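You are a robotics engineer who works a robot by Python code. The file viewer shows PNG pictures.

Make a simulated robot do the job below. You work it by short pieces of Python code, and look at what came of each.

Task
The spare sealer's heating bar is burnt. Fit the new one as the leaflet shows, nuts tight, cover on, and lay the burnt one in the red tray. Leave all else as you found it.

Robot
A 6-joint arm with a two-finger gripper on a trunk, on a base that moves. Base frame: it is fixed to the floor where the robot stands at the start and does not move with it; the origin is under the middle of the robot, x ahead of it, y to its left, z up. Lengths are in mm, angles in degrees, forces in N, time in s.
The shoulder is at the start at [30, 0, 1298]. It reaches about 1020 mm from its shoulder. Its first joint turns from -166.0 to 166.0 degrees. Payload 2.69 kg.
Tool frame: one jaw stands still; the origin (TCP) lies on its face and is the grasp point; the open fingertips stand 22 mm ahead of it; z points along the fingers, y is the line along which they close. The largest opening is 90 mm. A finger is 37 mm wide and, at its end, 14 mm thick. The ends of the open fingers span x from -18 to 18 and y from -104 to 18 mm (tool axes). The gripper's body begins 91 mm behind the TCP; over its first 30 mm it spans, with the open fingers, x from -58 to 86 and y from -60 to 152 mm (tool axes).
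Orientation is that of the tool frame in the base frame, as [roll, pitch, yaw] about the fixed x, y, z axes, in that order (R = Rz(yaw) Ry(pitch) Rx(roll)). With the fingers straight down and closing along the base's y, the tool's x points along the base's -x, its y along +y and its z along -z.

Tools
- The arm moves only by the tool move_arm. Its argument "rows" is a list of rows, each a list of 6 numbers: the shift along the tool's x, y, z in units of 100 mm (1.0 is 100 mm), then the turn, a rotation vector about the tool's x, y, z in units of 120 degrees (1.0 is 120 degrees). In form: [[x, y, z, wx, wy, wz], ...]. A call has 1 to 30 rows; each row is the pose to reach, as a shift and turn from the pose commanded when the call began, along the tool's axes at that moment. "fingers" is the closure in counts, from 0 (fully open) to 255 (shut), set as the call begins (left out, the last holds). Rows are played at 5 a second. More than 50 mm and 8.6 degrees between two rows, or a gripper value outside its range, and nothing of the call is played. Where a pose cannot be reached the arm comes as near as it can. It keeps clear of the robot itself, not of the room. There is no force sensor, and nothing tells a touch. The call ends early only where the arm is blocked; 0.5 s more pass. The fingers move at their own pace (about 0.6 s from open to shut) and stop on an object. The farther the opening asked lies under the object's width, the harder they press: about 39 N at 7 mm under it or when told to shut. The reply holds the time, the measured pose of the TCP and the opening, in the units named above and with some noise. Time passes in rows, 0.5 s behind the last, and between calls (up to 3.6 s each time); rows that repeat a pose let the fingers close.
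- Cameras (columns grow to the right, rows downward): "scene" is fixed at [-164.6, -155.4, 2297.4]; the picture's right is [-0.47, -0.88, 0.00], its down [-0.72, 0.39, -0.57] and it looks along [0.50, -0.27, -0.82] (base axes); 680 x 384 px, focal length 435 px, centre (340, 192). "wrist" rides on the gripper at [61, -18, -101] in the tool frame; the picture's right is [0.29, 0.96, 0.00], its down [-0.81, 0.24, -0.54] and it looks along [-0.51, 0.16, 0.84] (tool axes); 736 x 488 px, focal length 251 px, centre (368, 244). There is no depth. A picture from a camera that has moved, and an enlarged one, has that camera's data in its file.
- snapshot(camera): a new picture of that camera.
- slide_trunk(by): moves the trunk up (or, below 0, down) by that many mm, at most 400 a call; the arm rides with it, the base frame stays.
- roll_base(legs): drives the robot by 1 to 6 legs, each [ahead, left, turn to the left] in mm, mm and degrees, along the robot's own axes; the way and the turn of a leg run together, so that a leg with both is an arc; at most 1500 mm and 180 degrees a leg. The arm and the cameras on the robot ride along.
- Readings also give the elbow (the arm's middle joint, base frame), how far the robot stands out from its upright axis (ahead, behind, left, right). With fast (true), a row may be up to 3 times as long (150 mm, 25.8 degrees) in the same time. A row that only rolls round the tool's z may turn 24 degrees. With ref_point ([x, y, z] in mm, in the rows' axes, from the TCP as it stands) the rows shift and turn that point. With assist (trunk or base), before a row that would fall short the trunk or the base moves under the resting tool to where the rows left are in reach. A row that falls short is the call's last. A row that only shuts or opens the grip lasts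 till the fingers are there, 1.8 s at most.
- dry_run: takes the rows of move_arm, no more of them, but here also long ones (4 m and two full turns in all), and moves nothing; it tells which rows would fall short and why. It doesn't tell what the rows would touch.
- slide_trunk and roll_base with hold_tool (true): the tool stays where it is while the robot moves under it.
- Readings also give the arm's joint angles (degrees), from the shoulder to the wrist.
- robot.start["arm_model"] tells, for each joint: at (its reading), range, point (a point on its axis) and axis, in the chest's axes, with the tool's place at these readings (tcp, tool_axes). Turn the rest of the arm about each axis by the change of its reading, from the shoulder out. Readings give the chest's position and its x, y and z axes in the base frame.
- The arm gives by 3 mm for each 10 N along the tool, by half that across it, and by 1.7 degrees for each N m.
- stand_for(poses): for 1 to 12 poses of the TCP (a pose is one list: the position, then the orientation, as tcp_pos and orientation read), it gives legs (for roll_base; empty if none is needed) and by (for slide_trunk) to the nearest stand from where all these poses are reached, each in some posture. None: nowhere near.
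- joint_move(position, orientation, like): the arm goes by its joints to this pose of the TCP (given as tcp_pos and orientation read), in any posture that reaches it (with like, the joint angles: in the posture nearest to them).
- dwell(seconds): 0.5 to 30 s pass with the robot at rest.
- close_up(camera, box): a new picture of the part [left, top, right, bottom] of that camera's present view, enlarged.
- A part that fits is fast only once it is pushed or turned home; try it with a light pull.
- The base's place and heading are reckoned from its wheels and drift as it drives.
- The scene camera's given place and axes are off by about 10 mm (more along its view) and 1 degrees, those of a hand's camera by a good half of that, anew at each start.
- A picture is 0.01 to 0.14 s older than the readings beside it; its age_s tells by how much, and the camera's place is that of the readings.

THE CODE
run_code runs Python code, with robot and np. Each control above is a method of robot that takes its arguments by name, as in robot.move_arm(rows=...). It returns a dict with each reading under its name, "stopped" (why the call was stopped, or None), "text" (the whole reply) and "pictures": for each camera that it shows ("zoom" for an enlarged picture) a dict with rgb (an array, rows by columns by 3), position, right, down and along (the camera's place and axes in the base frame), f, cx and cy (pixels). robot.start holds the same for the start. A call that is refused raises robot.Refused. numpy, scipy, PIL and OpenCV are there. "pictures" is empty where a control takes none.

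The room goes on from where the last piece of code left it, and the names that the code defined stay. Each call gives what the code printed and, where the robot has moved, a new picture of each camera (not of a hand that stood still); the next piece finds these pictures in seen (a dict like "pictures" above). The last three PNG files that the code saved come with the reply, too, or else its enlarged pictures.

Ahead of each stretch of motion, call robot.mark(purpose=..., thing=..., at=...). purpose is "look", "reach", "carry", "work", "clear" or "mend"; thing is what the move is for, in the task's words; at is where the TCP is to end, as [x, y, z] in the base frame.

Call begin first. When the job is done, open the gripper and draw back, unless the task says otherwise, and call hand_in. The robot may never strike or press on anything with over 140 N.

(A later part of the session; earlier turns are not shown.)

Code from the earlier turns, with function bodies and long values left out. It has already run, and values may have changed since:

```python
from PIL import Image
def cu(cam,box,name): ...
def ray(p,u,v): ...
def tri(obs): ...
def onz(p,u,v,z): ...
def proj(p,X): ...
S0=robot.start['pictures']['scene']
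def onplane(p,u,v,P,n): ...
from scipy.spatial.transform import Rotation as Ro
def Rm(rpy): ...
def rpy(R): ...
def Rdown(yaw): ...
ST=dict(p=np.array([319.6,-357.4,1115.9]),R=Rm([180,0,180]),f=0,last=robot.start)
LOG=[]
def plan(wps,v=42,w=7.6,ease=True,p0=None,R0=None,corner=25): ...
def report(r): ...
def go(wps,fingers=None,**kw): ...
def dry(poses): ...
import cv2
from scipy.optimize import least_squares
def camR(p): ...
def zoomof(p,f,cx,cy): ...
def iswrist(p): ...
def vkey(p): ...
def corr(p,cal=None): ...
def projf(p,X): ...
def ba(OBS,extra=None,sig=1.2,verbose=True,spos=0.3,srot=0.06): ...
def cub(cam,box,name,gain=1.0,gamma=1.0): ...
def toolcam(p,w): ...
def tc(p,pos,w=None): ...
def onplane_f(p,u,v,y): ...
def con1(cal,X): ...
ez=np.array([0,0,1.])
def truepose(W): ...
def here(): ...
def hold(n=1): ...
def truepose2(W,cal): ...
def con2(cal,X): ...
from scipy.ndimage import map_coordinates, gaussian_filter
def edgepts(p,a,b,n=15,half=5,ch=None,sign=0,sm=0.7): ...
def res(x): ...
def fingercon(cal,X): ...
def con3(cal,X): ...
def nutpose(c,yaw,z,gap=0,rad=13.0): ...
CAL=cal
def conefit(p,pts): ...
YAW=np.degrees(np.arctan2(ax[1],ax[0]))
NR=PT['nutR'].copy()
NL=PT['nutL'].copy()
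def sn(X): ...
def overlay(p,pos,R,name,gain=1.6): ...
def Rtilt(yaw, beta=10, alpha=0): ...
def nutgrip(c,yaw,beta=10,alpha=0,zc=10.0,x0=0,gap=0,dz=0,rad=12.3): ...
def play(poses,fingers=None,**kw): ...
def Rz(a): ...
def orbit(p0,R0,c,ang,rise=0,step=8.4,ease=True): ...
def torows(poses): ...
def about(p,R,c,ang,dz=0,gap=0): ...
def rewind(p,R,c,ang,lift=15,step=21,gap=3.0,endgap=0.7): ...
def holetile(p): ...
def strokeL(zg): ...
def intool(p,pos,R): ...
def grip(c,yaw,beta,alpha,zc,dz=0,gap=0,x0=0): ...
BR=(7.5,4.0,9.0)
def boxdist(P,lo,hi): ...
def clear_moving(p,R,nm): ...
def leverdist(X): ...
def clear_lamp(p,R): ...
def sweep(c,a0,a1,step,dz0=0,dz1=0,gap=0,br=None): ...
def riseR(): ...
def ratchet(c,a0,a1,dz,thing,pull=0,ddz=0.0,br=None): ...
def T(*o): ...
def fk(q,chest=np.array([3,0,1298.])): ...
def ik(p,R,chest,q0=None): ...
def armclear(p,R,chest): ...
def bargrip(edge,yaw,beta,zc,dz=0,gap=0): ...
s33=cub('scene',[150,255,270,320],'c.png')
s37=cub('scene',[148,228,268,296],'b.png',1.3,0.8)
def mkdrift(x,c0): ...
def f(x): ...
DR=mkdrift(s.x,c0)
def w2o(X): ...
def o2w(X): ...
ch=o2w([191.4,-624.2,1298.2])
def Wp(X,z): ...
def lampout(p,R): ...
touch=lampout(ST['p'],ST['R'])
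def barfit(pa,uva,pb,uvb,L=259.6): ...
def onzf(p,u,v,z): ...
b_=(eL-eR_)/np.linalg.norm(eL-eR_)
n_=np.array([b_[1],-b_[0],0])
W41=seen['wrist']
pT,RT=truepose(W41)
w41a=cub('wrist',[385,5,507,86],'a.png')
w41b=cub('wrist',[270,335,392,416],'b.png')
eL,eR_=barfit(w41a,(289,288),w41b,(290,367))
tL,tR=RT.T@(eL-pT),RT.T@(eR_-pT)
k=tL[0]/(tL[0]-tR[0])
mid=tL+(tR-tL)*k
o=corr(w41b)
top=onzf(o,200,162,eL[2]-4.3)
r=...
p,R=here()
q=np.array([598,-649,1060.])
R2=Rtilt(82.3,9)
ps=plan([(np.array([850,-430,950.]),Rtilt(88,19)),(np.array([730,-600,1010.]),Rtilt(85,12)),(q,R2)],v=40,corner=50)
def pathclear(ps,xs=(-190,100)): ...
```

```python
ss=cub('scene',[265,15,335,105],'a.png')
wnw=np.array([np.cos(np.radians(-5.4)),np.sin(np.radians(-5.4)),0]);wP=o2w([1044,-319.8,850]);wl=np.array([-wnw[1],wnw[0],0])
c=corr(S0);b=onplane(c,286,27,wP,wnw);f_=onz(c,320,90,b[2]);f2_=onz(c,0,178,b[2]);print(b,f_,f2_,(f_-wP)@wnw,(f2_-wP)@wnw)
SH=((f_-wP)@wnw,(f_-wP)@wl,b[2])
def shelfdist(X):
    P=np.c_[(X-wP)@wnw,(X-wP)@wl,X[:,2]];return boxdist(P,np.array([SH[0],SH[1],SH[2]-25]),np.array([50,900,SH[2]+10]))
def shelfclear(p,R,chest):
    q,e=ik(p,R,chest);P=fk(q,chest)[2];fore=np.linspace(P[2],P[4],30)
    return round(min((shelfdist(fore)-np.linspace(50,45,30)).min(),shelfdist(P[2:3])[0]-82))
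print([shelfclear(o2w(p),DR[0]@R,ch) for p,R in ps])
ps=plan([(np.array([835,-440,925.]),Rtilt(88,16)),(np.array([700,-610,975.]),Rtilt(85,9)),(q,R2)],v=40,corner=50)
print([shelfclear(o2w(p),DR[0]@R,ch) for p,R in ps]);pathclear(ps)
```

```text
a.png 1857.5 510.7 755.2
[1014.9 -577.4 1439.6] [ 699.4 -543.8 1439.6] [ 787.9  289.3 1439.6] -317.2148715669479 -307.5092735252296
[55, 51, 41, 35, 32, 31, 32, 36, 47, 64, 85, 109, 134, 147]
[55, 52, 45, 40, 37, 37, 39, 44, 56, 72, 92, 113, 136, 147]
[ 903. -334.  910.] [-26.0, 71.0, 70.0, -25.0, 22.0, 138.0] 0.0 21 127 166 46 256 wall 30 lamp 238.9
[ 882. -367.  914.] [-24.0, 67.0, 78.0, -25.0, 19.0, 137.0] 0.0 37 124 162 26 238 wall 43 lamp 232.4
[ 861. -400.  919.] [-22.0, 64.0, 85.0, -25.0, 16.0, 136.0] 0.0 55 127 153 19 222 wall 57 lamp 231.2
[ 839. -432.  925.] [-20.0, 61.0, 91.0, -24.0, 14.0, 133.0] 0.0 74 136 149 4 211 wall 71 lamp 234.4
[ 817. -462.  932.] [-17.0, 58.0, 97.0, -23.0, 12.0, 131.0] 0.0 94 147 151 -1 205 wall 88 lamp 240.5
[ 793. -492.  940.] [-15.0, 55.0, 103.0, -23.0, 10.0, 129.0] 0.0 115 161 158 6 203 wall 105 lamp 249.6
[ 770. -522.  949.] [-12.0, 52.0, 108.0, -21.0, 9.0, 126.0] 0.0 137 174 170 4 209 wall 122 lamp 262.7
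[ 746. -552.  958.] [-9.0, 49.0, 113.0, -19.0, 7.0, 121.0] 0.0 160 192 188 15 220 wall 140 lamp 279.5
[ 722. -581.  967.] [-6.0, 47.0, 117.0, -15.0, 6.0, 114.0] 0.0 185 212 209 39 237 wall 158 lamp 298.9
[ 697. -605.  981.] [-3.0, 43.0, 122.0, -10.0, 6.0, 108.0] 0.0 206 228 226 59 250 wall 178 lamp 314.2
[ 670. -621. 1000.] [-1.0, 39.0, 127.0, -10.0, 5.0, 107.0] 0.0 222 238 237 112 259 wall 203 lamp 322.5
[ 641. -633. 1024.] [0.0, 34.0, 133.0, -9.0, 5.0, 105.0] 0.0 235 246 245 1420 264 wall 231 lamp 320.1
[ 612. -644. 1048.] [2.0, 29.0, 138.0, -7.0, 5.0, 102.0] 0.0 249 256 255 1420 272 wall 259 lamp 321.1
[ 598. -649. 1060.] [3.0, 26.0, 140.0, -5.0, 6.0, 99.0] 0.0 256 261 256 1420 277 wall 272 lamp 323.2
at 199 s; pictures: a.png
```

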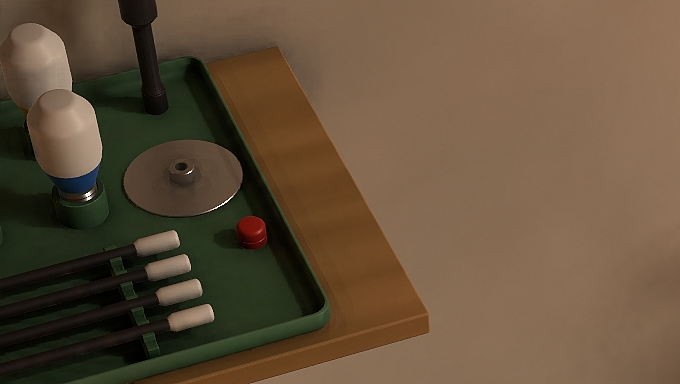

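```python
robot.mark(purpose='carry',thing='new heating bar',at=[350,-20,1060])
r=play(ps);e0=np.array(r['tcp_pos'])-ST['p'];y0=r['orientation'][2]
r=robot.roll_base(legs=[[-185,200,0],[-62,420,0]]);LOG.append(r);print(r['text'])
ST['p']=np.array(r['tcp_pos']);ST['R']=Rz(r['orientation'][2]-y0)@ST['R'];ST['last']=r
s44=cub('scene',[150,225,290,340],'a.png',1.4,0.8)
```

```text
t 202.7 tcp [597.7, -646.5, 1056.9] [170.7, -0.1, 82.3] open 14.2 err [-0.3  2.5 -3.1] [ 0.06 -0.31 -0.  ] j [2.0, 25.5, 0.0, 140.7, -9.1, 4.5, 104.0] stopped None
time_s: 207.1
tcp_pos: [356.4, -22.0, 1056.7]
orientation: [170.7, -0.2, 81.9]
opening: 14.2
joint angles: [1.9, 25.5, 0.0, 140.8, -9.2, 4.4, 104.2]
elbow: [188.8, -10.5, 1647.7]
trunk travel left (down, up): [-367.0, 173.0]
robot x, y, heading: [-48.8, 2.4, -1.0]
stands out: [554.0, 270.0, 270.0, 270.0]
chest position: [-47.1, 0.8, 1297.2]
chest axes: [[0.9998, -0.0195, -0.0024], [0.0195, 0.9998, -0.0001], [0.0024, 0.0, 1.0]]
a.png 1453.7 740.7 -110.2
at 207 s; pictures: scene, wrist, a.png
```

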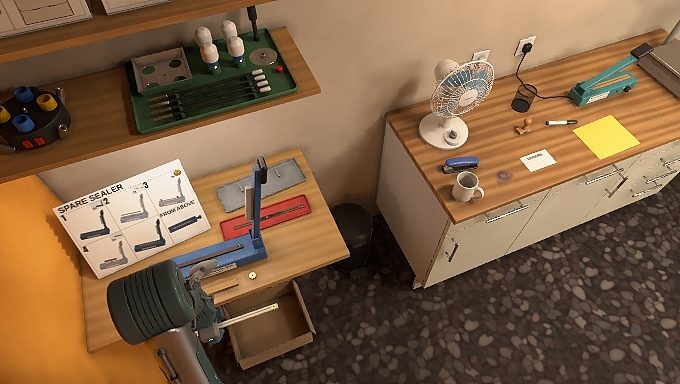

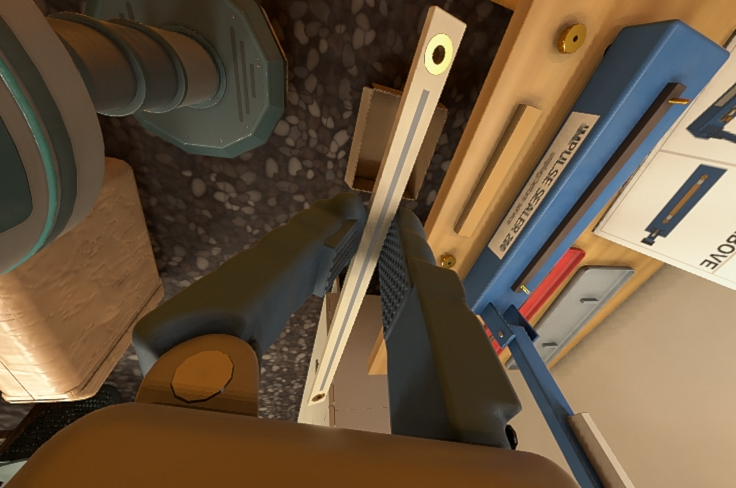

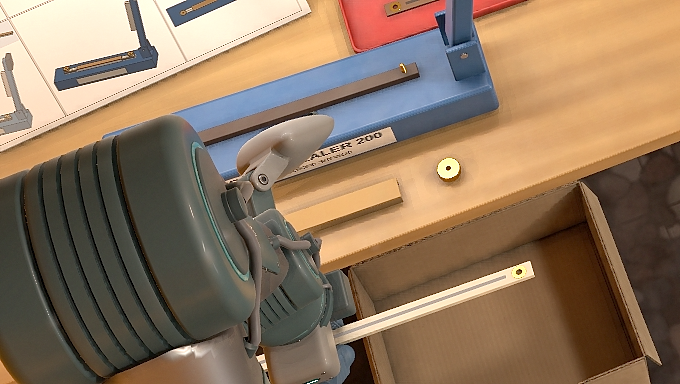

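```python
W44=seen['wrist']
w44L=cub('wrist',[614,60,736,141],'a.png',1.2,0.9);w44R=cub('wrist',[465,265,587,346],'b.png',1.2,0.9)
w44n=cub('wrist',[500,5,622,86],'c.png')
w44a=robot.close_up(camera='wrist',box=[385,0,507,81])['pictures']['zoom'];w44b=robot.close_up(camera='wrist',box=[270,335,392,416])['pictures']['zoom']
```

```text
a.png 1510.9 -1481.1 1108.5
b.png 1510.9 -583.9 -126.5
c.png 1510.9 -794.8 1439.9
at 207 s; pictures: a.png, b.png, c.png
```

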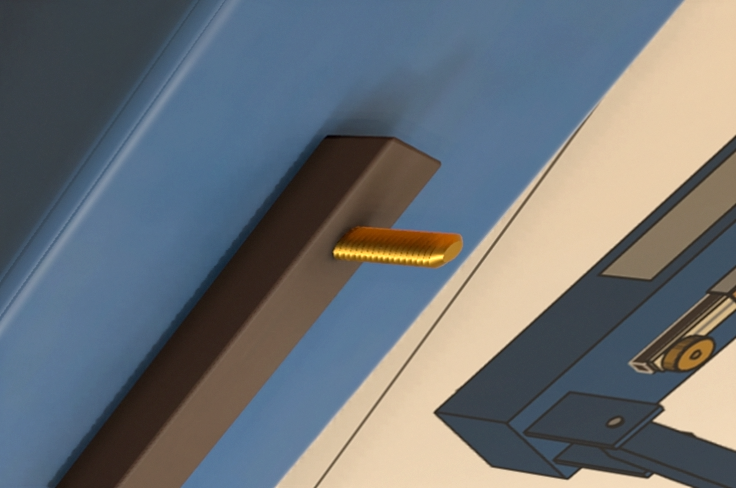

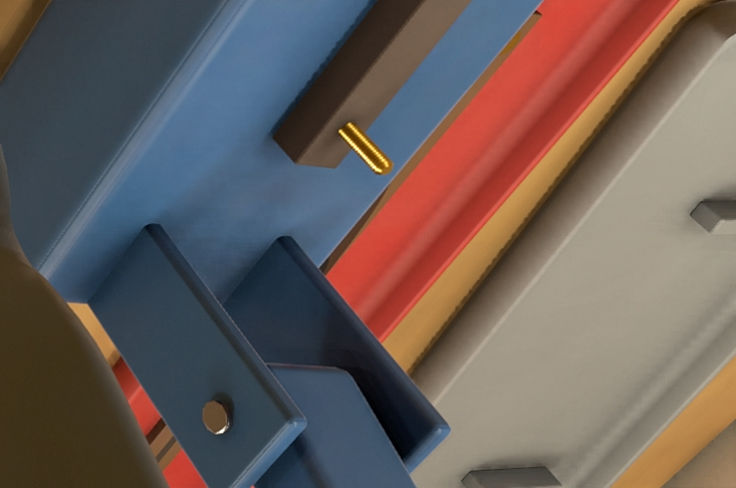

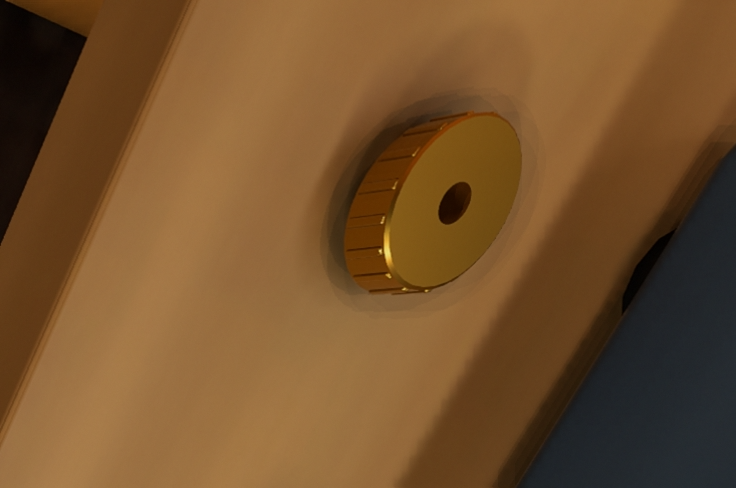

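```python
Image.fromarray(w44a['rgb']).save('a.png');Image.fromarray(w44b['rgb']).save('b.png')
```

```text
at 207 s; pictures: a.png, b.png
```

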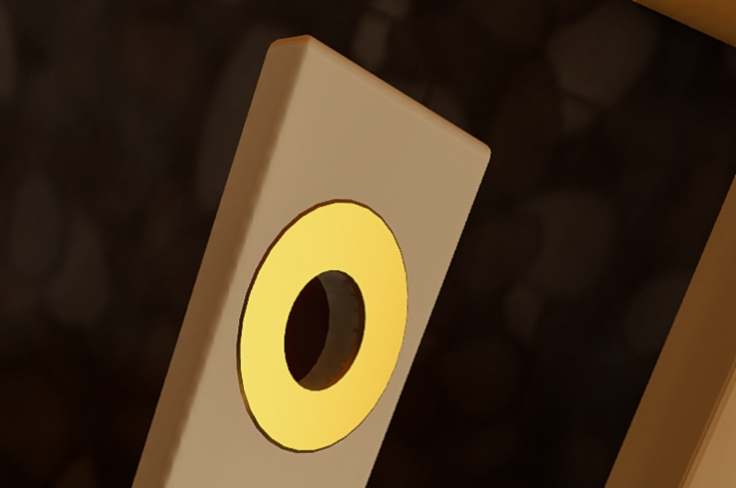

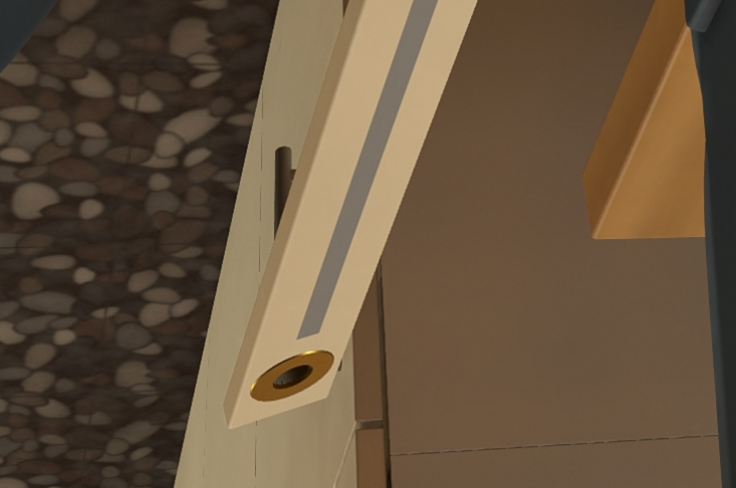

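```python
def ringpts(p,c,lo=25):
    im=p['rgb'].astype(float);s=gaussian_filter((im[...,0]-im[...,2])/(im[...,0]+im[...,2]+20),1.0)
    out=[];inn=[]
    yy,xx=np.mgrid[:im.shape[0],:im.shape[1]]
    ring=s[c[1]-lo:c[1]+lo,c[0]-2*lo:c[0]+2*lo].max()
    return s,ring
def outline(p,c,a,b,th,n=40,half=7):
    # refine an ellipse (centre c, semi-axes a,b, angle th) to the strongest edge
    im=gaussian_filter(p['rgb'].astype(float),(0.8,0.8,0));pts=None
    for it in range(3):
        t=np.linspace(0,2*np.pi,n,endpoint=False);Rr=np.array([[np.cos(th),-np.sin(th)],[np.sin(th),np.cos(th)]])
        P=np.c_[a*np.cos(t),b*np.sin(t)]@Rr.T+c;N=np.c_[b*np.cos(t),a*np.sin(t)]@Rr.T;N/=np.linalg.norm(N,axis=1)[:,None]
        s=np.arange(-half,half+.01,.2);pts=[]
        for q,nn in zip(P,N):
            L=q+s[:,None]*nn;pr=np.stack([map_coordinates(im[...,k],[L[:,1]-.5,L[:,0]-.5],order=1,mode='nearest') for k in range(3)],1)
            g=np.linalg.norm(np.gradient(pr,axis=0),axis=1);pts.append(L[np.argmax(g)])
        pts=np.array(pts);(cx,cy),(w,h),an=cv2.fitEllipse(pts.astype(np.float32));c=np.array([cx,cy]);a,b,th=w/2,h/2,np.radians(an);half=max(3,half-2)
    return pts,(c.round(1),round(a,1),round(b,1),round(np.degrees(th),1))
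o41a=outline(w41a,(289,284),85,128,np.radians(12));o41b=outline(w41b,(289,367),44,20,np.radians(-22),half=4)
o44a=outline(w44a,(323,326),82,128,np.radians(15));o44b=outline(w44b,(292,376),44,20,np.radians(-25),half=4)
print(o41a[1],o41b[1],o44a[1],o44b[1])
def onpl(c,pts,P,n):
    o=c['position'];D=np.array([ray(c,u,v)[1] for u,v in pts]);return o+D*(((P-o)@n)/(D@n))[:,None]
def barres(x,dims,pa,pb,oa,ob,cor):
    L,r,w,e=dims;R=Ro.from_rotvec(np.radians(x[3:])).as_matrix();a=x[:3];b=a-R[:,0]*L;n=R[:,2]
    ca,cb=toolcam(pa,CAL['w']),toolcam(pb,CAL['w']);o=[]
    for c,pts,C,sg in ((ca,oa,a,0.08),(cb,ob,b,0.2)):
        X=onpl(c,pts,C-n*0.2,n);o+=list((np.linalg.norm(X-(C-n*0.2),axis=1)-r)/sg/2.5)
    for c,uv,X in ((ca,cor[0],a+R@[e,-w,0]),(ca,cor[1],a+R@[e,w,0]),(cb,cor[2],b+R@[-e,-w,0]),(cb,cor[3],b+R@[-e,w,0])):
        if uv is not None: o+=list((projf(c,X)-uv)/2.0)
    return np.array(o)
pT41,RT41=truepose(W41);up=RT41.T@(-ez)
def f(y):
    R=Ro.from_rotvec(np.radians(y[3:6])).as_matrix()
    return np.r_[barres(y[:6],(259.6,*y[6:]),w41a,w41b,o41a[0],o41b[0],[None,(458,107),(228,419),(326,391)]),(R[:,2]-up)[:2]/0.003]
s=least_squares(f,[85,-8,10,22,0,0,6.5,8,13],loss='soft_l1');print('level',s.x.round(2),s.cost);dims=(259.6,*s.x[6:])
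s0=least_squares(lambda x:barres(x,dims,w41a,w41b,o41a[0],o41b[0],[None,(458,107),(228,419),(326,391)]),s.x[:6],loss='soft_l1');print('level, free',s0.x.round(2))
s2=least_squares(lambda x:barres(x,dims,w44a,w44b,o44a[0],o44b[0],[(308,35),(492,150),(230,429),(328,397)]),s.x[:6],loss='soft_l1')
print('held',s2.x.round(2),s2.cost,np.sqrt(np.diag(np.linalg.inv(s2.jac.T@s2.jac))).round(2))
BARX=s2.x;RB=Ro.from_rotvec(np.radians(BARX[3:])).as_matrix();print('right eyelet',(BARX[:3]-RB[:,0]*259.6).round(1))
c=corr(w44L);c2=corr(w44R)
sL,sR_=onzf(c,450,251,935.4),onzf(c2,384,167,935.4);print('studs',sL.round(1),sR_.round(1),np.linalg.norm(sL-sR_),onz(c,347,245,920.5),onz(c2,347,130,920.5),NL,NR)
```

```text
(array([288.5, 284.8]), 84.3, 129.0, np.float64(13.0)) (array([290.1, 368. ]), 18.0, 45.2, np.float64(65.5)) (array([323.8, 326.5]), 79.7, 126.0, np.float64(14.7)) (array([292.3, 376.2]), 17.6, 45.4, np.float64(64.4))
level [84.78 -8.66  9.99 22.35 -0.15 -0.31  6.44  7.69 11.77] 3.677144608369435
level, free [ 8.473e+01 -8.710e+00  9.670e+00  2.287e+01 -8.000e-02 -3.300e-01]
held [85.01 -6.11 10.67 24.9  -0.47  0.22] 9.67235961176258 [0.11 0.13 0.63 0.55 0.14 0.06]
right eyelet [-174.6   -6.6    8.4]
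studs [670.1  75.  935.4] [ 633.9 -181.2  935.4] 258.74877752355485 [671.   74.8 920.5] [ 635.6 -182.8  920.5] [666.76319915  87.27479833 938.39110368] [ 634.80596964 -169.96097463  938.40197696]
at 207 s; pictures: none, as the robot has not moved
```

```python
def setframe(sL,sR):
    global DR,axo,nxo,yawo,SLo,SRo
    d=sL-sR;yawo=np.degrees(np.arctan2(d[1],d[0]));axo=Rdown(yawo)[:,0];nxo=Rdown(yawo)[:,1]
    Rr=Rz(YAW-yawo);t=(NL+NR)/2-Rr@(sL+sR)/2;t[2]=0;DR=(Rr,t);SLo,SRo=w2o(NL),w2o(NR)
setframe(sL,sR_);ch=o2w([-45,1,1297.5])
BARX=np.array([85.0,-6.1,10.7,24.4,-0.45,0.2]);RB=Ro.from_rotvec(np.radians(BARX[3:])).as_matrix()
bmid=BARX[:3]-RB[:,0]*129.8
def barpose(mid,yaw,ztop,roll=1.5,pitch=0):
    Rw=Rdown(yaw)@Ro.from_euler('y',pitch,degrees=True).as_matrix()@Ro.from_euler('x',roll,degrees=True).as_matrix();R=Rw@RB.T
    return np.r_[mid[:2],ztop]-R@bmid,R
MID=(SLo+SRo)/2
h=barpose(MID,yawo,957.5);print(h[0],rpy(h[1]))
p,R=here()
ps=plan([(np.array([560,-12,1010.]),Rtilt(82,14)),(h[0]-nxo*12+ez*10,h[1]),h],v=38,corner=30)
for P,Q in ps:
    a=armclear(o2w(P),DR[0]@Q,ch);print(P.round(0),a['q'],a['e'],round(leverdist(np.array([o2w(P+Q@np.array([-188,-7,9]))]))[0]),shelfclear(o2w(P),DR[0]@Q,ch))
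robot.mark(purpose='carry',thing='new heating bar',at=h[0].round(1).tolist())
r=play(ps)
```

```text
[660.07513959  -9.05545491 969.13371311] [157.1   -0.4   82.23]
[ 374.  -21. 1053.] [2.0, 27.0, 138.0, -8.0, 5.0, 103.0] 0.0 271 389
[ 408.  -19. 1045.] [2.0, 31.0, 133.0, -8.0, 6.0, 104.0] 0.0 237 362
[ 442.  -18. 1037.] [1.0, 34.0, 128.0, -8.0, 7.0, 104.0] 0.0 203 337
[ 477.  -16. 1029.] [1.0, 37.0, 122.0, -8.0, 9.0, 104.0] 0.0 170 312
[ 511.  -14. 1021.] [0.0, 40.0, 116.0, -8.0, 11.0, 104.0] 0.0 137 289
[ 546.  -13. 1013.] [-0.0, 44.0, 110.0, -7.0, 12.0, 104.0] 0.0 105 267
[ 580.  -11. 1003.] [-0.0, 47.0, 105.0, -9.0, 12.0, 106.0] 0.0 75 254
[613.  -9. 991.] [-1.0, 51.0, 101.0, -13.0, 10.0, 110.0] 0.0 51 247
[646.  -8. 979.] [-1.0, 54.0, 96.0, -19.0, 8.0, 117.0] 0.0 43 241
[660.  -9. 969.] [-1.0, 57.0, 93.0, -17.0, 8.0, 114.0] 0.0 42 238
t 209.7 tcp [661.4, -8.8, 969.4] [156.8, -0.5, 82.3] open 14.2 err [1.3 0.3 0.3] [ 0.06 -0.31  0.07] j [-1.2, 55.9, 0.0, 93.4, -19.6, 7.7, 116.7] stopped None
at 210 s; pictures: scene, wrist
```

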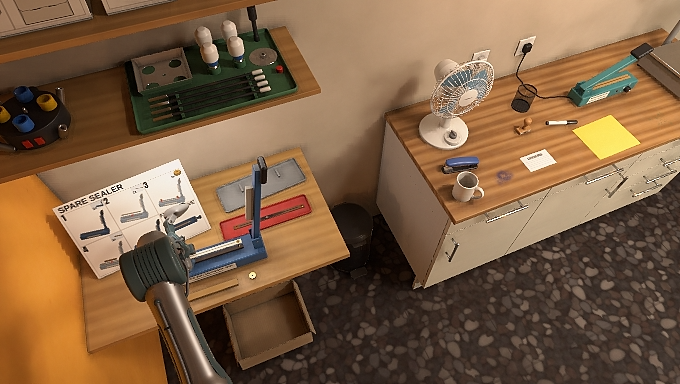

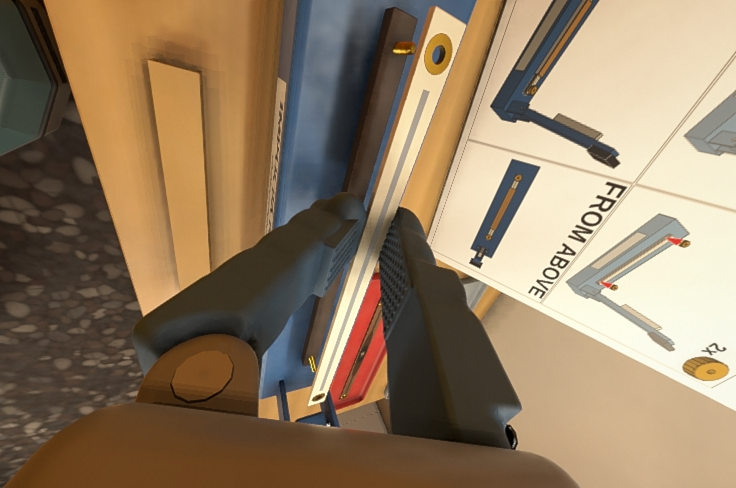

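```python
W45=seen['wrist']
w45a=cub('wrist',[360,0,482,81],'a.png',1.2,0.8);w45b=cub('wrist',[255,335,377,416],'b.png',1.2,0.8)
s45=cub('scene',[195,220,290,275],'c.png',1.2,0.9)
```

```text
a.png 1510.9 48.7 1470.0
b.png 1510.9 681.3 -548.2
c.png 3039.6 1020.7 -195.5
at 210 s; pictures: a.png, b.png, c.png
```

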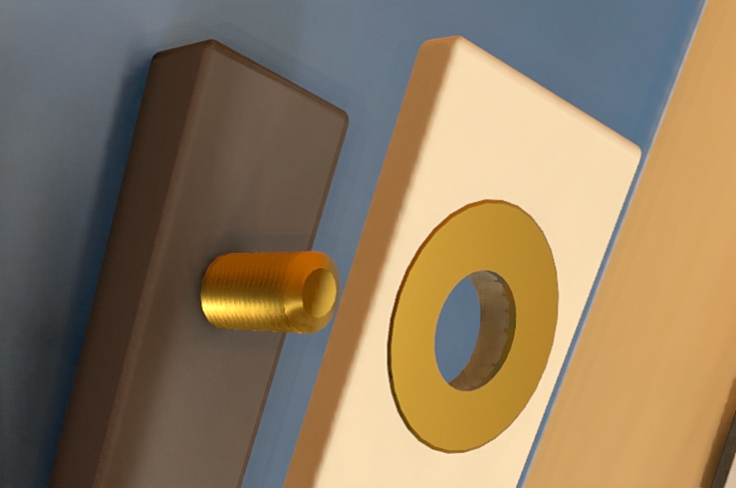

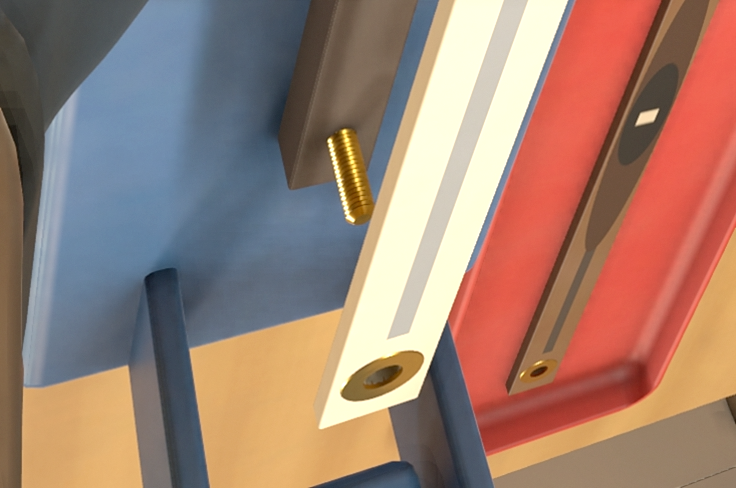

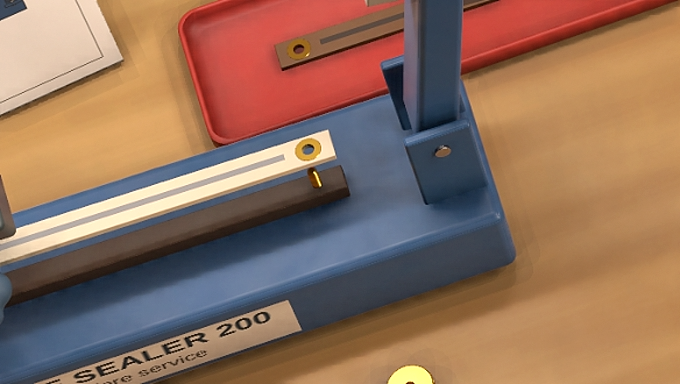

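```python
pT,RT=truepose(W45)
a,b=barfit(w45a,(319,292),w45b,(358,216));print('studs',a.round(2),b.round(2),'TCP',pT.round(1),rpy(RT),ST['p'].round(1))
print('bases',onzf(corr(w45a),222,290,a[2]-15).round(1),onzf(corr(w45b),342,135,a[2]-15).round(1))
eL=pT+RT@BARX[:3];eR_=pT+RT@(BARX[:3]-RB[:,0]*259.6)
def loc(v): return np.array([v@axo,v@nxo,v[2]]).round(2)
print('left',loc(eL-a),'right',loc(eR_-b))
def ocam(p):
    c=corr(p);q=dict(c);q.update(position=w2o(c['position']),right=DR[0].T@c['right'],down=DR[0].T@c['down'],along=DR[0].T@c['along']);return q
cs_=ocam(s45);d=projf(cs_,b)-[313,171.5];print('scene offset',d)
x,e=tri([(cs_,308+d[0],149+d[1]),(corr(w45b),382.5,376)]);print('right by two cameras',loc(x-b),e)
```

```text
studs [671.73  76.67 933.12] [ 635.01 -180.32  933.12] TCP [659.6 -10.  968.5] [156.66  -0.45  82.28] [660.1  -9.1 969.1]
bases [671.4  76.6 918.1] [ 635.8 -181.5  918.1]
left [-2.47 -1.77 23.84] right [-2.47 -1.18 23.6 ]
scene offset [-4.02207062  0.9488456 ]
right by two cameras [-2.07 -1.23 24.18] [0.4, 0.4]
at 210 s; pictures: none, as the robot has not moved
```

```python
def barshift(ds,dn,dz,dyaw=0,dpitch=0):
    p,R=here();m_=p+R@bmid;Q=Rz(dyaw)@Ro.from_rotvec(np.radians(dpitch)*nxo).as_matrix()
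    return m_+Q@(p-m_)+axo*ds+nxo*dn+ez*dz,Q@R
ps=[barshift(1.2,0.8,-4,-0.06),barshift(2.3,1.5,-12,-0.12),barshift(2.3,1.5,-17.3,-0.12)]
robot.mark(purpose='carry',thing='new heating bar',at=ps[-1][0].round(1).tolist())
r=play(ps)
w46a=cub('wrist',[360,0,482,81],'a.png',1.2,0.8);w46b=cub('wrist',[255,335,377,416],'b.png',1.2,0.8)
s46=cub('scene',[195,220,290,275],'c.png',1.2,0.9)
```

```text
t 210.6 tcp [663.9, -7.4, 954.0] [156.7, -0.6, 82.3] open 14.2 err [ 1.9 -0.4  2.2] [ 0.14 -0.42  0.18] j [-1.4, 58.0, 0.0, 92.0, -22.1, 6.9, 119.4] stopped None
a.png 1510.9 48.7 1470.0
b.png 1510.9 681.3 -548.2
c.png 3039.6 1020.7 -195.5
at 211 s; pictures: scene, wrist, a.png, b.png, c.png
```

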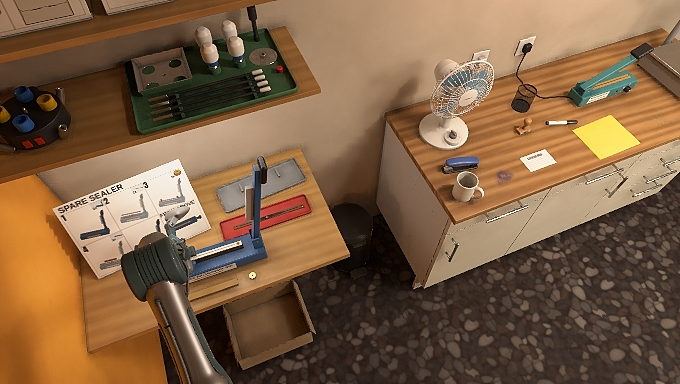

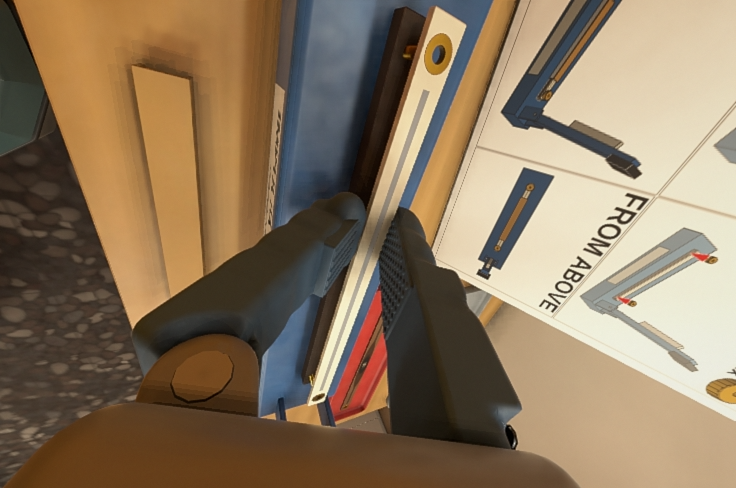

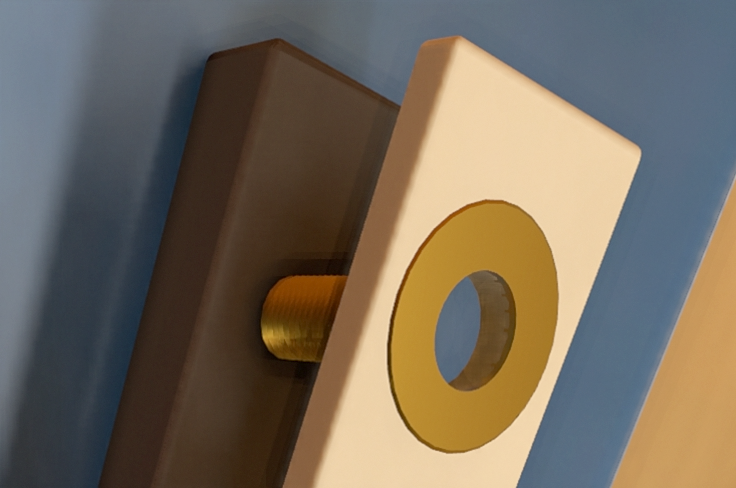

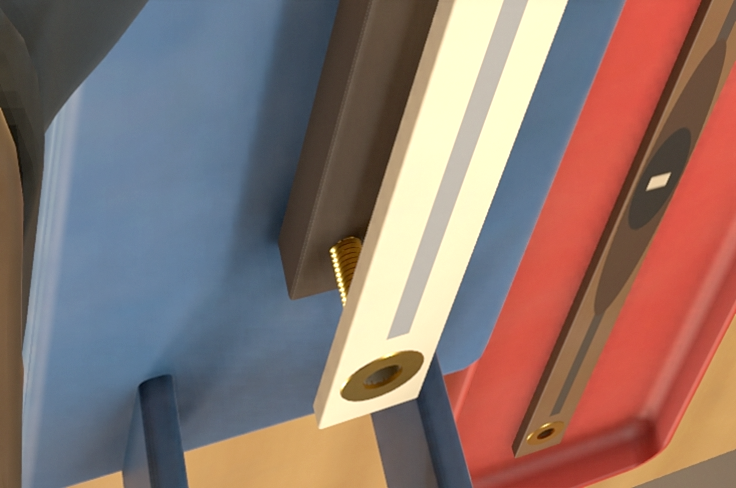

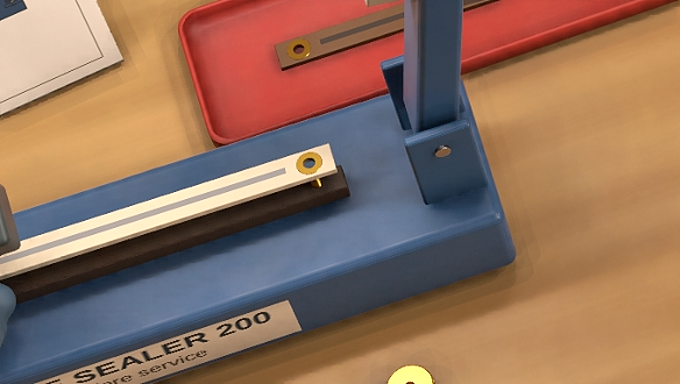

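```python
W46=seen['wrist'];zb=a[2]-15
MP=[onzf(corr(w45a),213,40,zb),onzf(corr(w45a),201,292,zb),onzf(corr(w45b),291,190,zb),onzf(corr(w45b),342,127,zb),onzf(corr(w45b),161,269,zb-10.3),onzf(corr(w45a),153,57,zb-10.3)]
SA,SB=a.copy(),b.copy()
def refit(W,obs):
    p0,R0=truepose(W)
    def cam(p,x):
        t=toolcam(p,CAL['w']);R=Ro.from_rotvec(np.radians(x[3:])).as_matrix()@R0;q=dict(t)
        q.update(position=p0+x[:3]+R@t['position'],right=R@t['right'],down=R@t['down'],along=R@t['along']);return q,R
    def f(x): return np.r_[np.concatenate([(projf(cam(p,x)[0],X)-uv)/1.2 for p,X,uv in obs]),x[:3]/3,x[3:]/0.15]
    s=least_squares(f,np.zeros(6));print('fit',s.x.round(2),s.fun[:-6].round(1));return p0+s.x[:3],cam(obs[0][0],s.x)[1]
pT,RT=refit(W46,[(w46a,MP[0],(277,38)),(w46a,MP[1],(261,321)),(w46b,MP[2],(293,298)),(w46b,MP[3],(347,236)),(w46b,MP[4],(157,376)),(w46a,MP[5],(208,59))])
eL=pT+RT@BARX[:3];eR_=pT+RT@(BARX[:3]-RB[:,0]*259.6);print('left',loc(eL-SA),'right',loc(eR_-SB))
x=onzf(cs_,309+d[0],163+d[1],eR_[2]);print('right by scene',loc(x-SB))
```

```text
fit [-0.3   0.91 -0.98 -0.05  0.03 -0.14] [ 1.4  1.3 -0.8 -1.2  0.1  1.2 -0.3 -0.5  0.1 -0.6 -0.6 -0.3]
left [0.05 1.28 6.92] right [0.05 1.51 6.5 ]
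right by scene [0.38 1.64 6.5 ]
at 211 s; pictures: none, as the robot has not moved
```

```python
ps=[barshift(0,-1.2,-0.5),barshift(0,-1.3,-1.8),barshift(0,-1.3,-3.5),barshift(0,-1.3,-5.5)]
robot.mark(purpose='carry',thing='new heating bar',at=ps[-1][0].round(1).tolist())
r=play(ps)
w47a=cub('wrist',[360,0,482,81],'a.png',1.2,0.8);w47b=cub('wrist',[255,335,377,416],'b.png',1.2,0.8)
s47=cub('scene',[215,228,265,258],'c.png',1.2,0.9)
```

```text
t 211.7 tcp [663.0, -5.3, 948.2] [156.6, -0.7, 82.2] open 14.2 err [2.3 1.5 1.9] [ 0.23 -0.53  0.08] j [-1.4, 58.5, 0.0, 92.2, -23.8, 6.4, 121.3] stopped None
a.png 1510.9 48.7 1470.0
b.png 1510.9 681.3 -548.2
c.png 5572.5 1620.0 -460.8
at 212 s; pictures: scene, wrist, a.png, b.png, c.png
```

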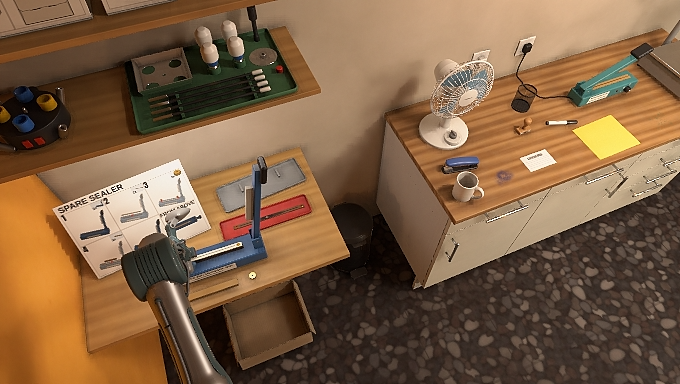

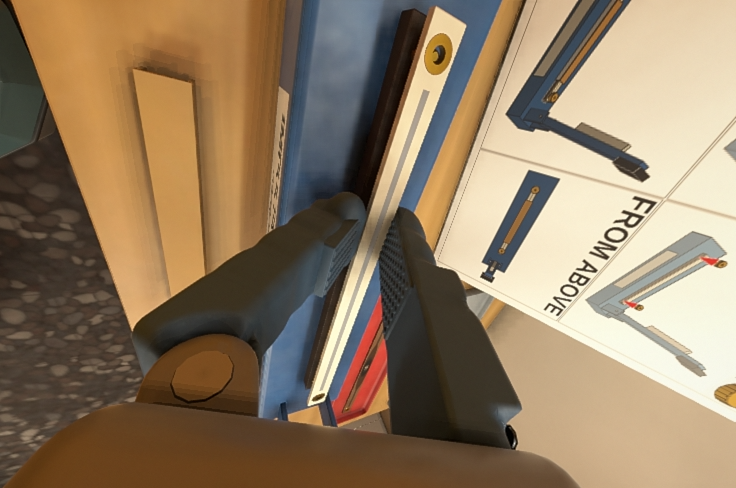

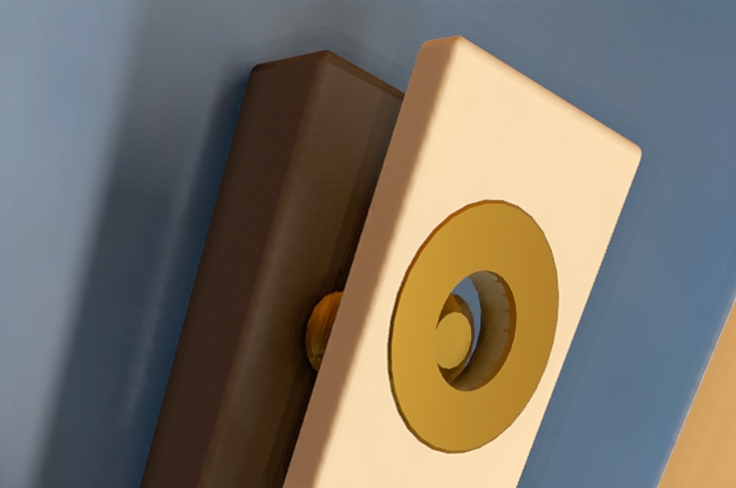

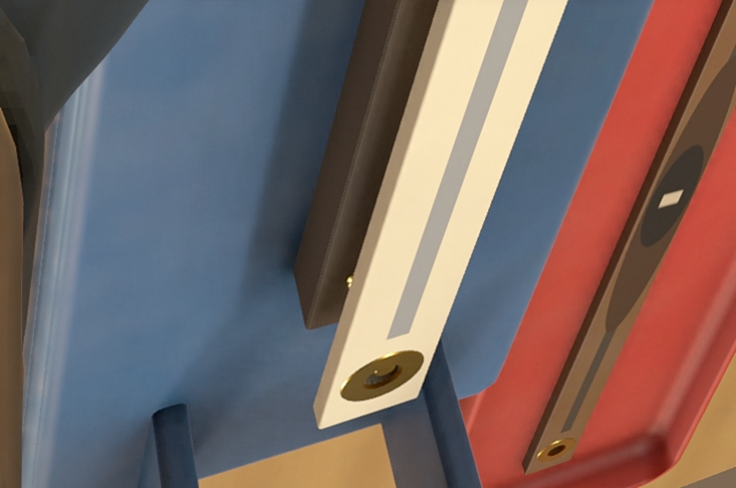

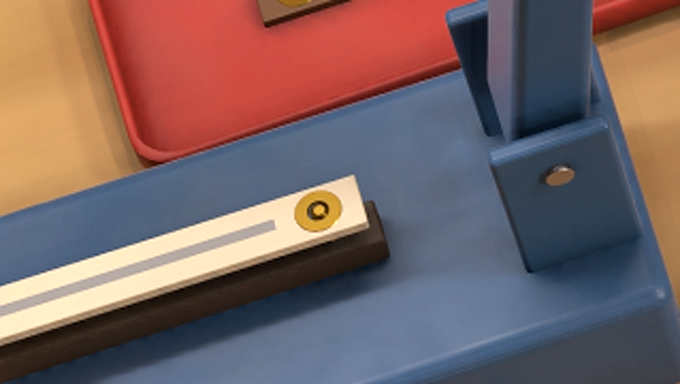

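```python
ps=[barshift(-0.1,0.1,z) for z in (-2,-5,-8.5,-11.3,-12.8)]
robot.mark(purpose='carry',thing='new heating bar',at=ps[-1][0].round(1).tolist())
r=play(ps)
w48a=cub('wrist',[380,0,502,81],'a.png',1.2,0.8);w48b=cub('wrist',[255,345,377,426],'b.png',1.2,0.8)
s48=cub('scene',[215,228,265,258],'c.png',1.2,0.9)
```

```text
t 213.6 tcp [663.3, -7.5, 935.3] [156.7, -0.4, 82.4] open 14.2 err [ 2.5 -0.6  1.8] [-0.06 -0.39  0.28] j [-1.4, 60.1, 0.0, 91.2, -28.5, 6.0, 125.7] stopped None
a.png 1510.9 -71.8 1470.0
b.png 1510.9 681.3 -608.5
c.png 5572.5 1620.0 -460.8
at 214 s; pictures: scene, wrist, a.png, b.png, c.png
```

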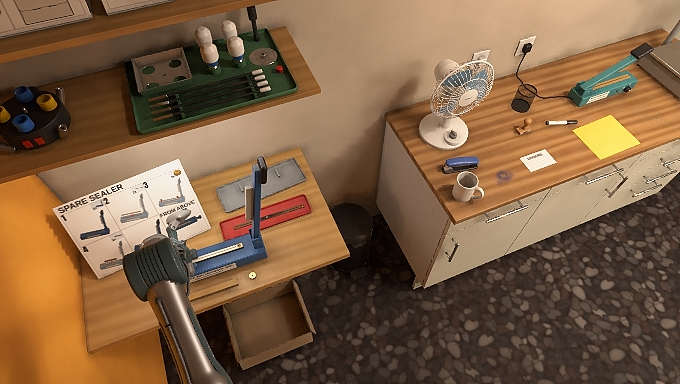

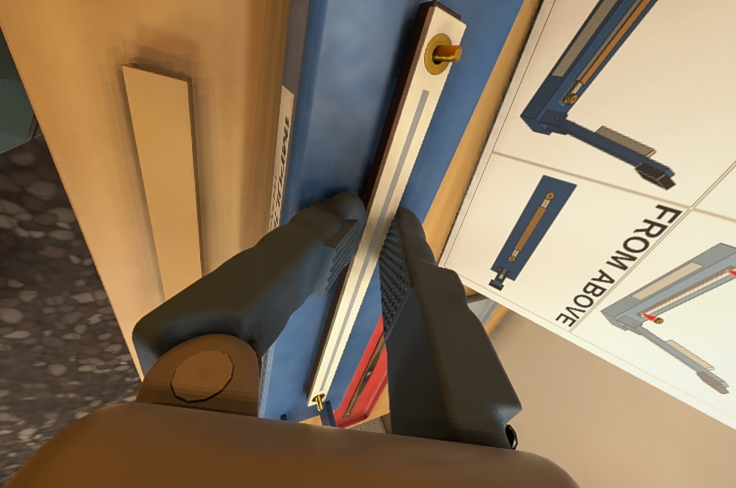

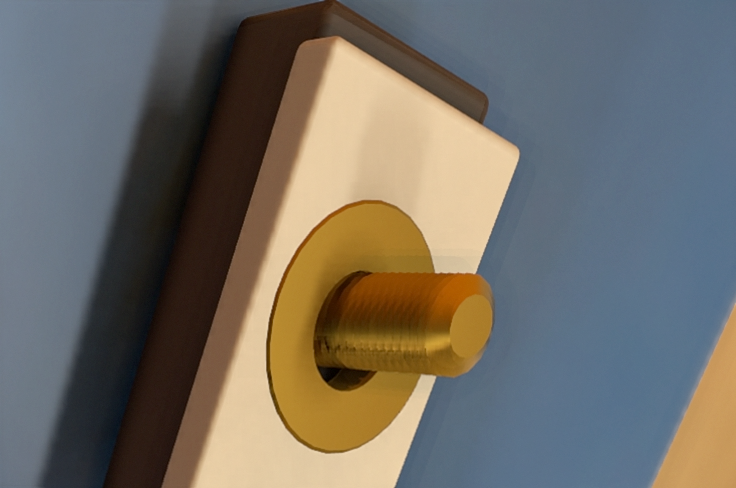

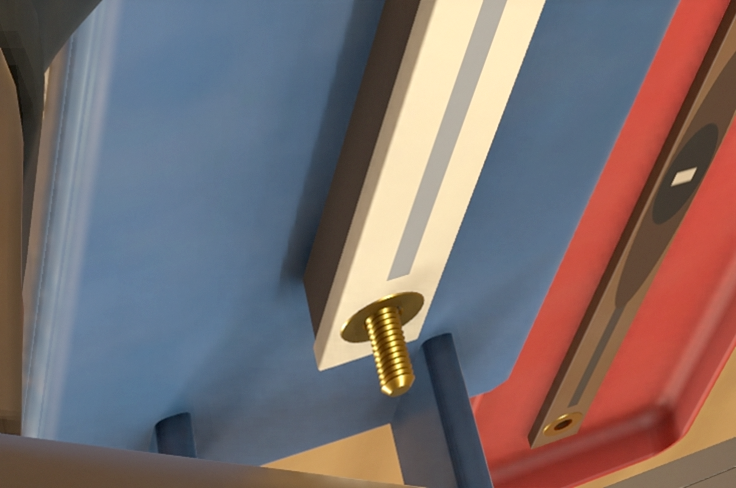

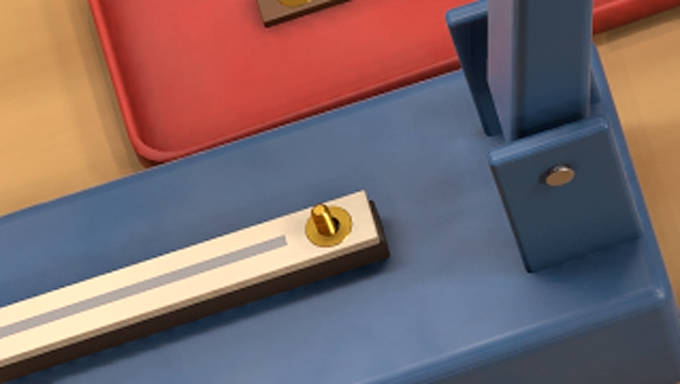

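```python
W48=seen['wrist']
a48,b48=barfit(w48a,(471,327),w48b,(398,389));print(a48.round(1),b48.round(1))
setframe((SA+a48)/2,(SB+b48)/2);print(SLo,SRo,yawo);ch=o2w([-45,1,1297.5])
nRd=w2o(onz(corr(s37),591,267.5,864.3));nLd=w2o(onz(corr(s33),93,289,864.3));print(nRd,nLd,onz(corr(w44n),454,203,864.3))
DY=yawo-YAW
p,R=here()
pre=[(p+nxo*0.6+ez*0.4,R),(p+nxo*2+ez*2.5,R),(p+nxo*2.5+ez*12,R)]
h=grip(nRd,124+DY,*BR,dz=24,gap=4)
ps=pre+plan([(p+nxo*0+ez*34,Rtilt(86,19)),(np.array([575,-150,965.]),Rtilt(117,9,3)),(h[0]+ez*30,h[1]),h],p0=pre[-1][0],R0=R,v=40,corner=25)
for P,Q in ps:
    a=armclear(o2w(P),DR[0]@Q,ch);print(P.round(0),a['q'],a['e'],a['wrist'],min(clear_lamp(o2w(P),DR[0]@Q)))
robot.mark(purpose='clear',thing='new heating bar',at=pre[-1][0].round(1).tolist())
r=play(ps[:4],fingers=184)
robot.mark(purpose='reach',thing='right nut',at=h[0].round(1).tolist())
r=play(ps[4:],fingers=160)
w49=cub('wrist',[295,165,417,246],'a.png',1.2,0.9)
s49=cub('scene',[148,228,268,296],'b.png',1.2,0.9)
```

```text
[671.6  76.1 934.7] [ 636.  -181.   934.7]
[671.65665262  76.20263641 938.39110368] [ 635.51670616 -180.47890106  938.40197696] 81.98561722666085
[ 538.0904517  -180.93220821  864.3       ] [579.93438019 116.32608966 864.3       ] [577.6 114.5 864.3]
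[661.  -7. 934.] [-1.0, 61.0, 91.0, -24.0, 6.0, 122.0] 0.0 171 165.8
[663.  -7. 936.] [-1.0, 61.0, 91.0, -23.0, 7.0, 120.0] 0.0 171 166.6
[663.  -7. 946.] [-1.0, 60.0, 91.0, -21.0, 7.0, 118.0] 0.0 171 168.4
[661.  -7. 960.] [-1.0, 58.0, 90.0, -7.0, 12.0, 102.0] 0.0 170 177.2
[645. -33. 967.] [2.0, 56.0, 91.0, 3.0, 15.0, 83.0] 0.0 143 165.7
[625. -66. 966.] [6.0, 56.0, 93.0, 8.0, 16.0, 66.0] 0.0 109 144.8
[ 605. -100.  966.] [10.0, 55.0, 94.0, 11.0, 19.0, 53.0] 0.0 78 123.8
[ 585. -133.  965.] [13.0, 55.0, 95.0, 11.0, 21.0, 42.0] 0.0 53 102.5
[ 565. -159.  950.] [16.0, 56.0, 96.0, 11.0, 21.0, 33.0] 0.0 45 82.3
[ 549. -173.  919.] [18.0, 59.0, 96.0, 12.0, 18.0, 27.0] 0.0 49 67.8
[ 549. -173.  899.] [18.0, 61.0, 95.0, 12.0, 16.0, 26.0] 0.0 47 67.4
t 215.8 tcp [663.0, -9.0, 962.5] [159.3, -0.2, 84.5] open 25.4 err [ 1.6 -1.6  2.2] [ 0.06 -0.48 -0.28] j [-1.0, 57.3, 0.0, 90.6, -9.1, 11.5, 103.9] stopped None
t 218.2 tcp [551.3, -172.9, 899.2] [172.1, 4.1, 122.8] open 33.3 err [ 2.1 -0.1  0.6] [ 0.13 -0.39 -0.24] j [17.3, 60.4, 0.0, 95.8, 13.9, 15.9, 25.4] stopped None
a.png 1510.9 440.3 476.0
b.png 2458.5 1085.4 -203.3
at 218 s; pictures: scene, wrist, a.png, b.png
```

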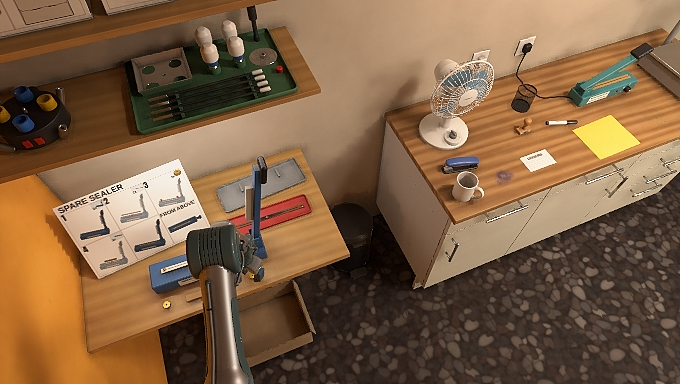

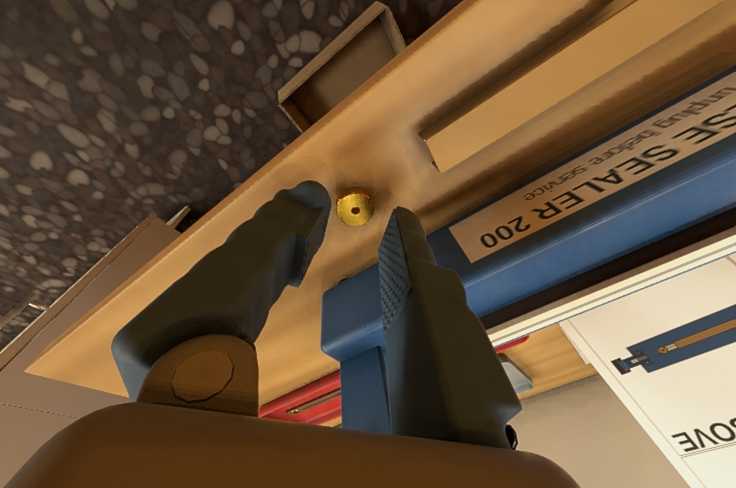

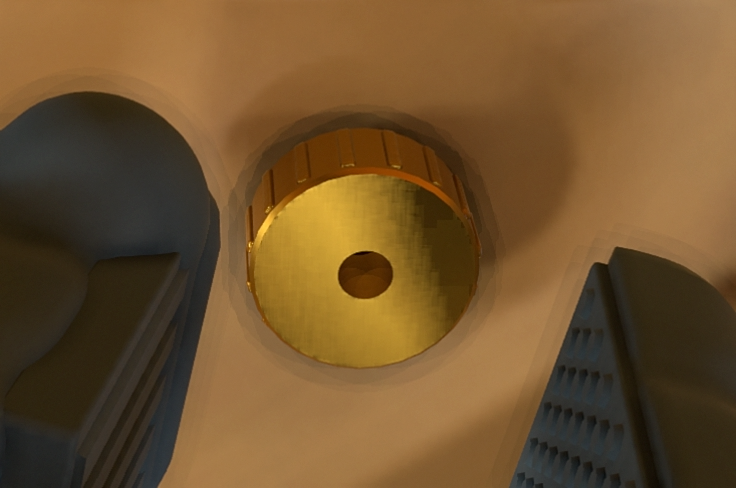

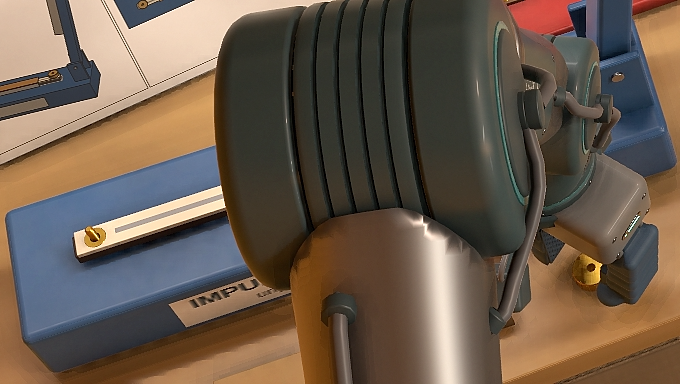

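```python
W49=seen['wrist'];pT,RT=truepose(W49);c=onzf(corr(w49),365,275,864.3);n49=RT.T@(c-pT);print(c.round(1),n49.round(1))
p,R=here();cN=p+R@n49;print(cN)
YR=124+DY
ps=[grip(cN,YR,7.5,4,8.2,dz=dz,gap=g) for dz,g in ((19,4),(10,3.3),(3,2),(0,0.9))]
robot.mark(purpose='reach',thing='right nut',at=ps[-1][0].round(1).tolist())
r=play(ps)
r=play(hold(1),fingers=255)
w50=cub('wrist',[295,180,417,261],'a.png',1.2,0.9)
assert 19<r['opening']<24
p,R=here()
cS=SRo.copy();cS[2]=938.4;cS[:2]-=[1.5,0]
h=grip(cS,YR-3,7.5,4,8.2,dz=38)
ps=plan([(p+[0,2,100],R),(h[0]+axo*12-nxo*25+ez*3,h[1]),h],v=36,corner=25)
robot.mark(purpose='carry',thing='right nut',at=h[0].round(1).tolist())
for P,Q in ps[3:]:
    a=armclear(o2w(P),DR[0]@Q,ch);print(P.round(0),a['q'],a['wrist'],min(clear_lamp(o2w(P),DR[0]@Q)))
r=play(ps)
w51=cub('wrist',[295,160,417,241],'b.png',1.2,0.9);w51n=cub('wrist',[295,185,417,266],'c.png',1.2,0.9)
```

```text
[ 538.1 -182.3  864.3] [  2.5 -18.9  32.1]
[ 536.93131297 -180.68097608  864.27500002]
t 219.3 tcp [546.4, -176.1, 874.4] [172.1, 4.1, 122.8] open 33.3 err [ 0.8 -1.8  0.6] [ 0.13 -0.39 -0.24] j [17.6, 63.4, 0.0, 94.6, 15.7, 14.3, 23.2] stopped None
t 220.1 tcp [548.3, -174.4, 872.9] [171.9, 3.9, 122.8] open 21.4 err [ 2.7 -0.1 -0.9] [ 0.41 -0.45 -0.23] j [17.5, 63.5, 0.0, 94.6, 15.8, 14.3, 23.2] stopped None
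a.png 1510.9 440.3 385.6
[ 564. -169.  977.] [17.0, 53.0, 96.0, 8.0, 23.0, 32.0] 37 83.9
[ 597. -163.  984.] [15.0, 55.0, 90.0, 6.0, 28.0, 37.0] 22 80.7
[ 628. -166.  988.] [15.0, 57.0, 83.0, 5.0, 32.0, 40.0] 12 80.3
[ 642. -175.  986.] [15.0, 59.0, 79.0, 5.0, 34.0, 40.0] 3 72.8
t 221.9 tcp [645.4, -174.5, 986.9] [172.4, 4.0, 120.2] open 21.4 err [3.2 0.5 1. ] [ 0.05 -0.09  0.14] j [14.6, 58.8, 0.0, 78.7, 4.8, 34.2, 40.1] stopped None
b.png 1510.9 440.3 506.1
c.png 1510.9 440.3 355.5
at 222 s; pictures: scene, wrist, a.png, b.png, c.png
```

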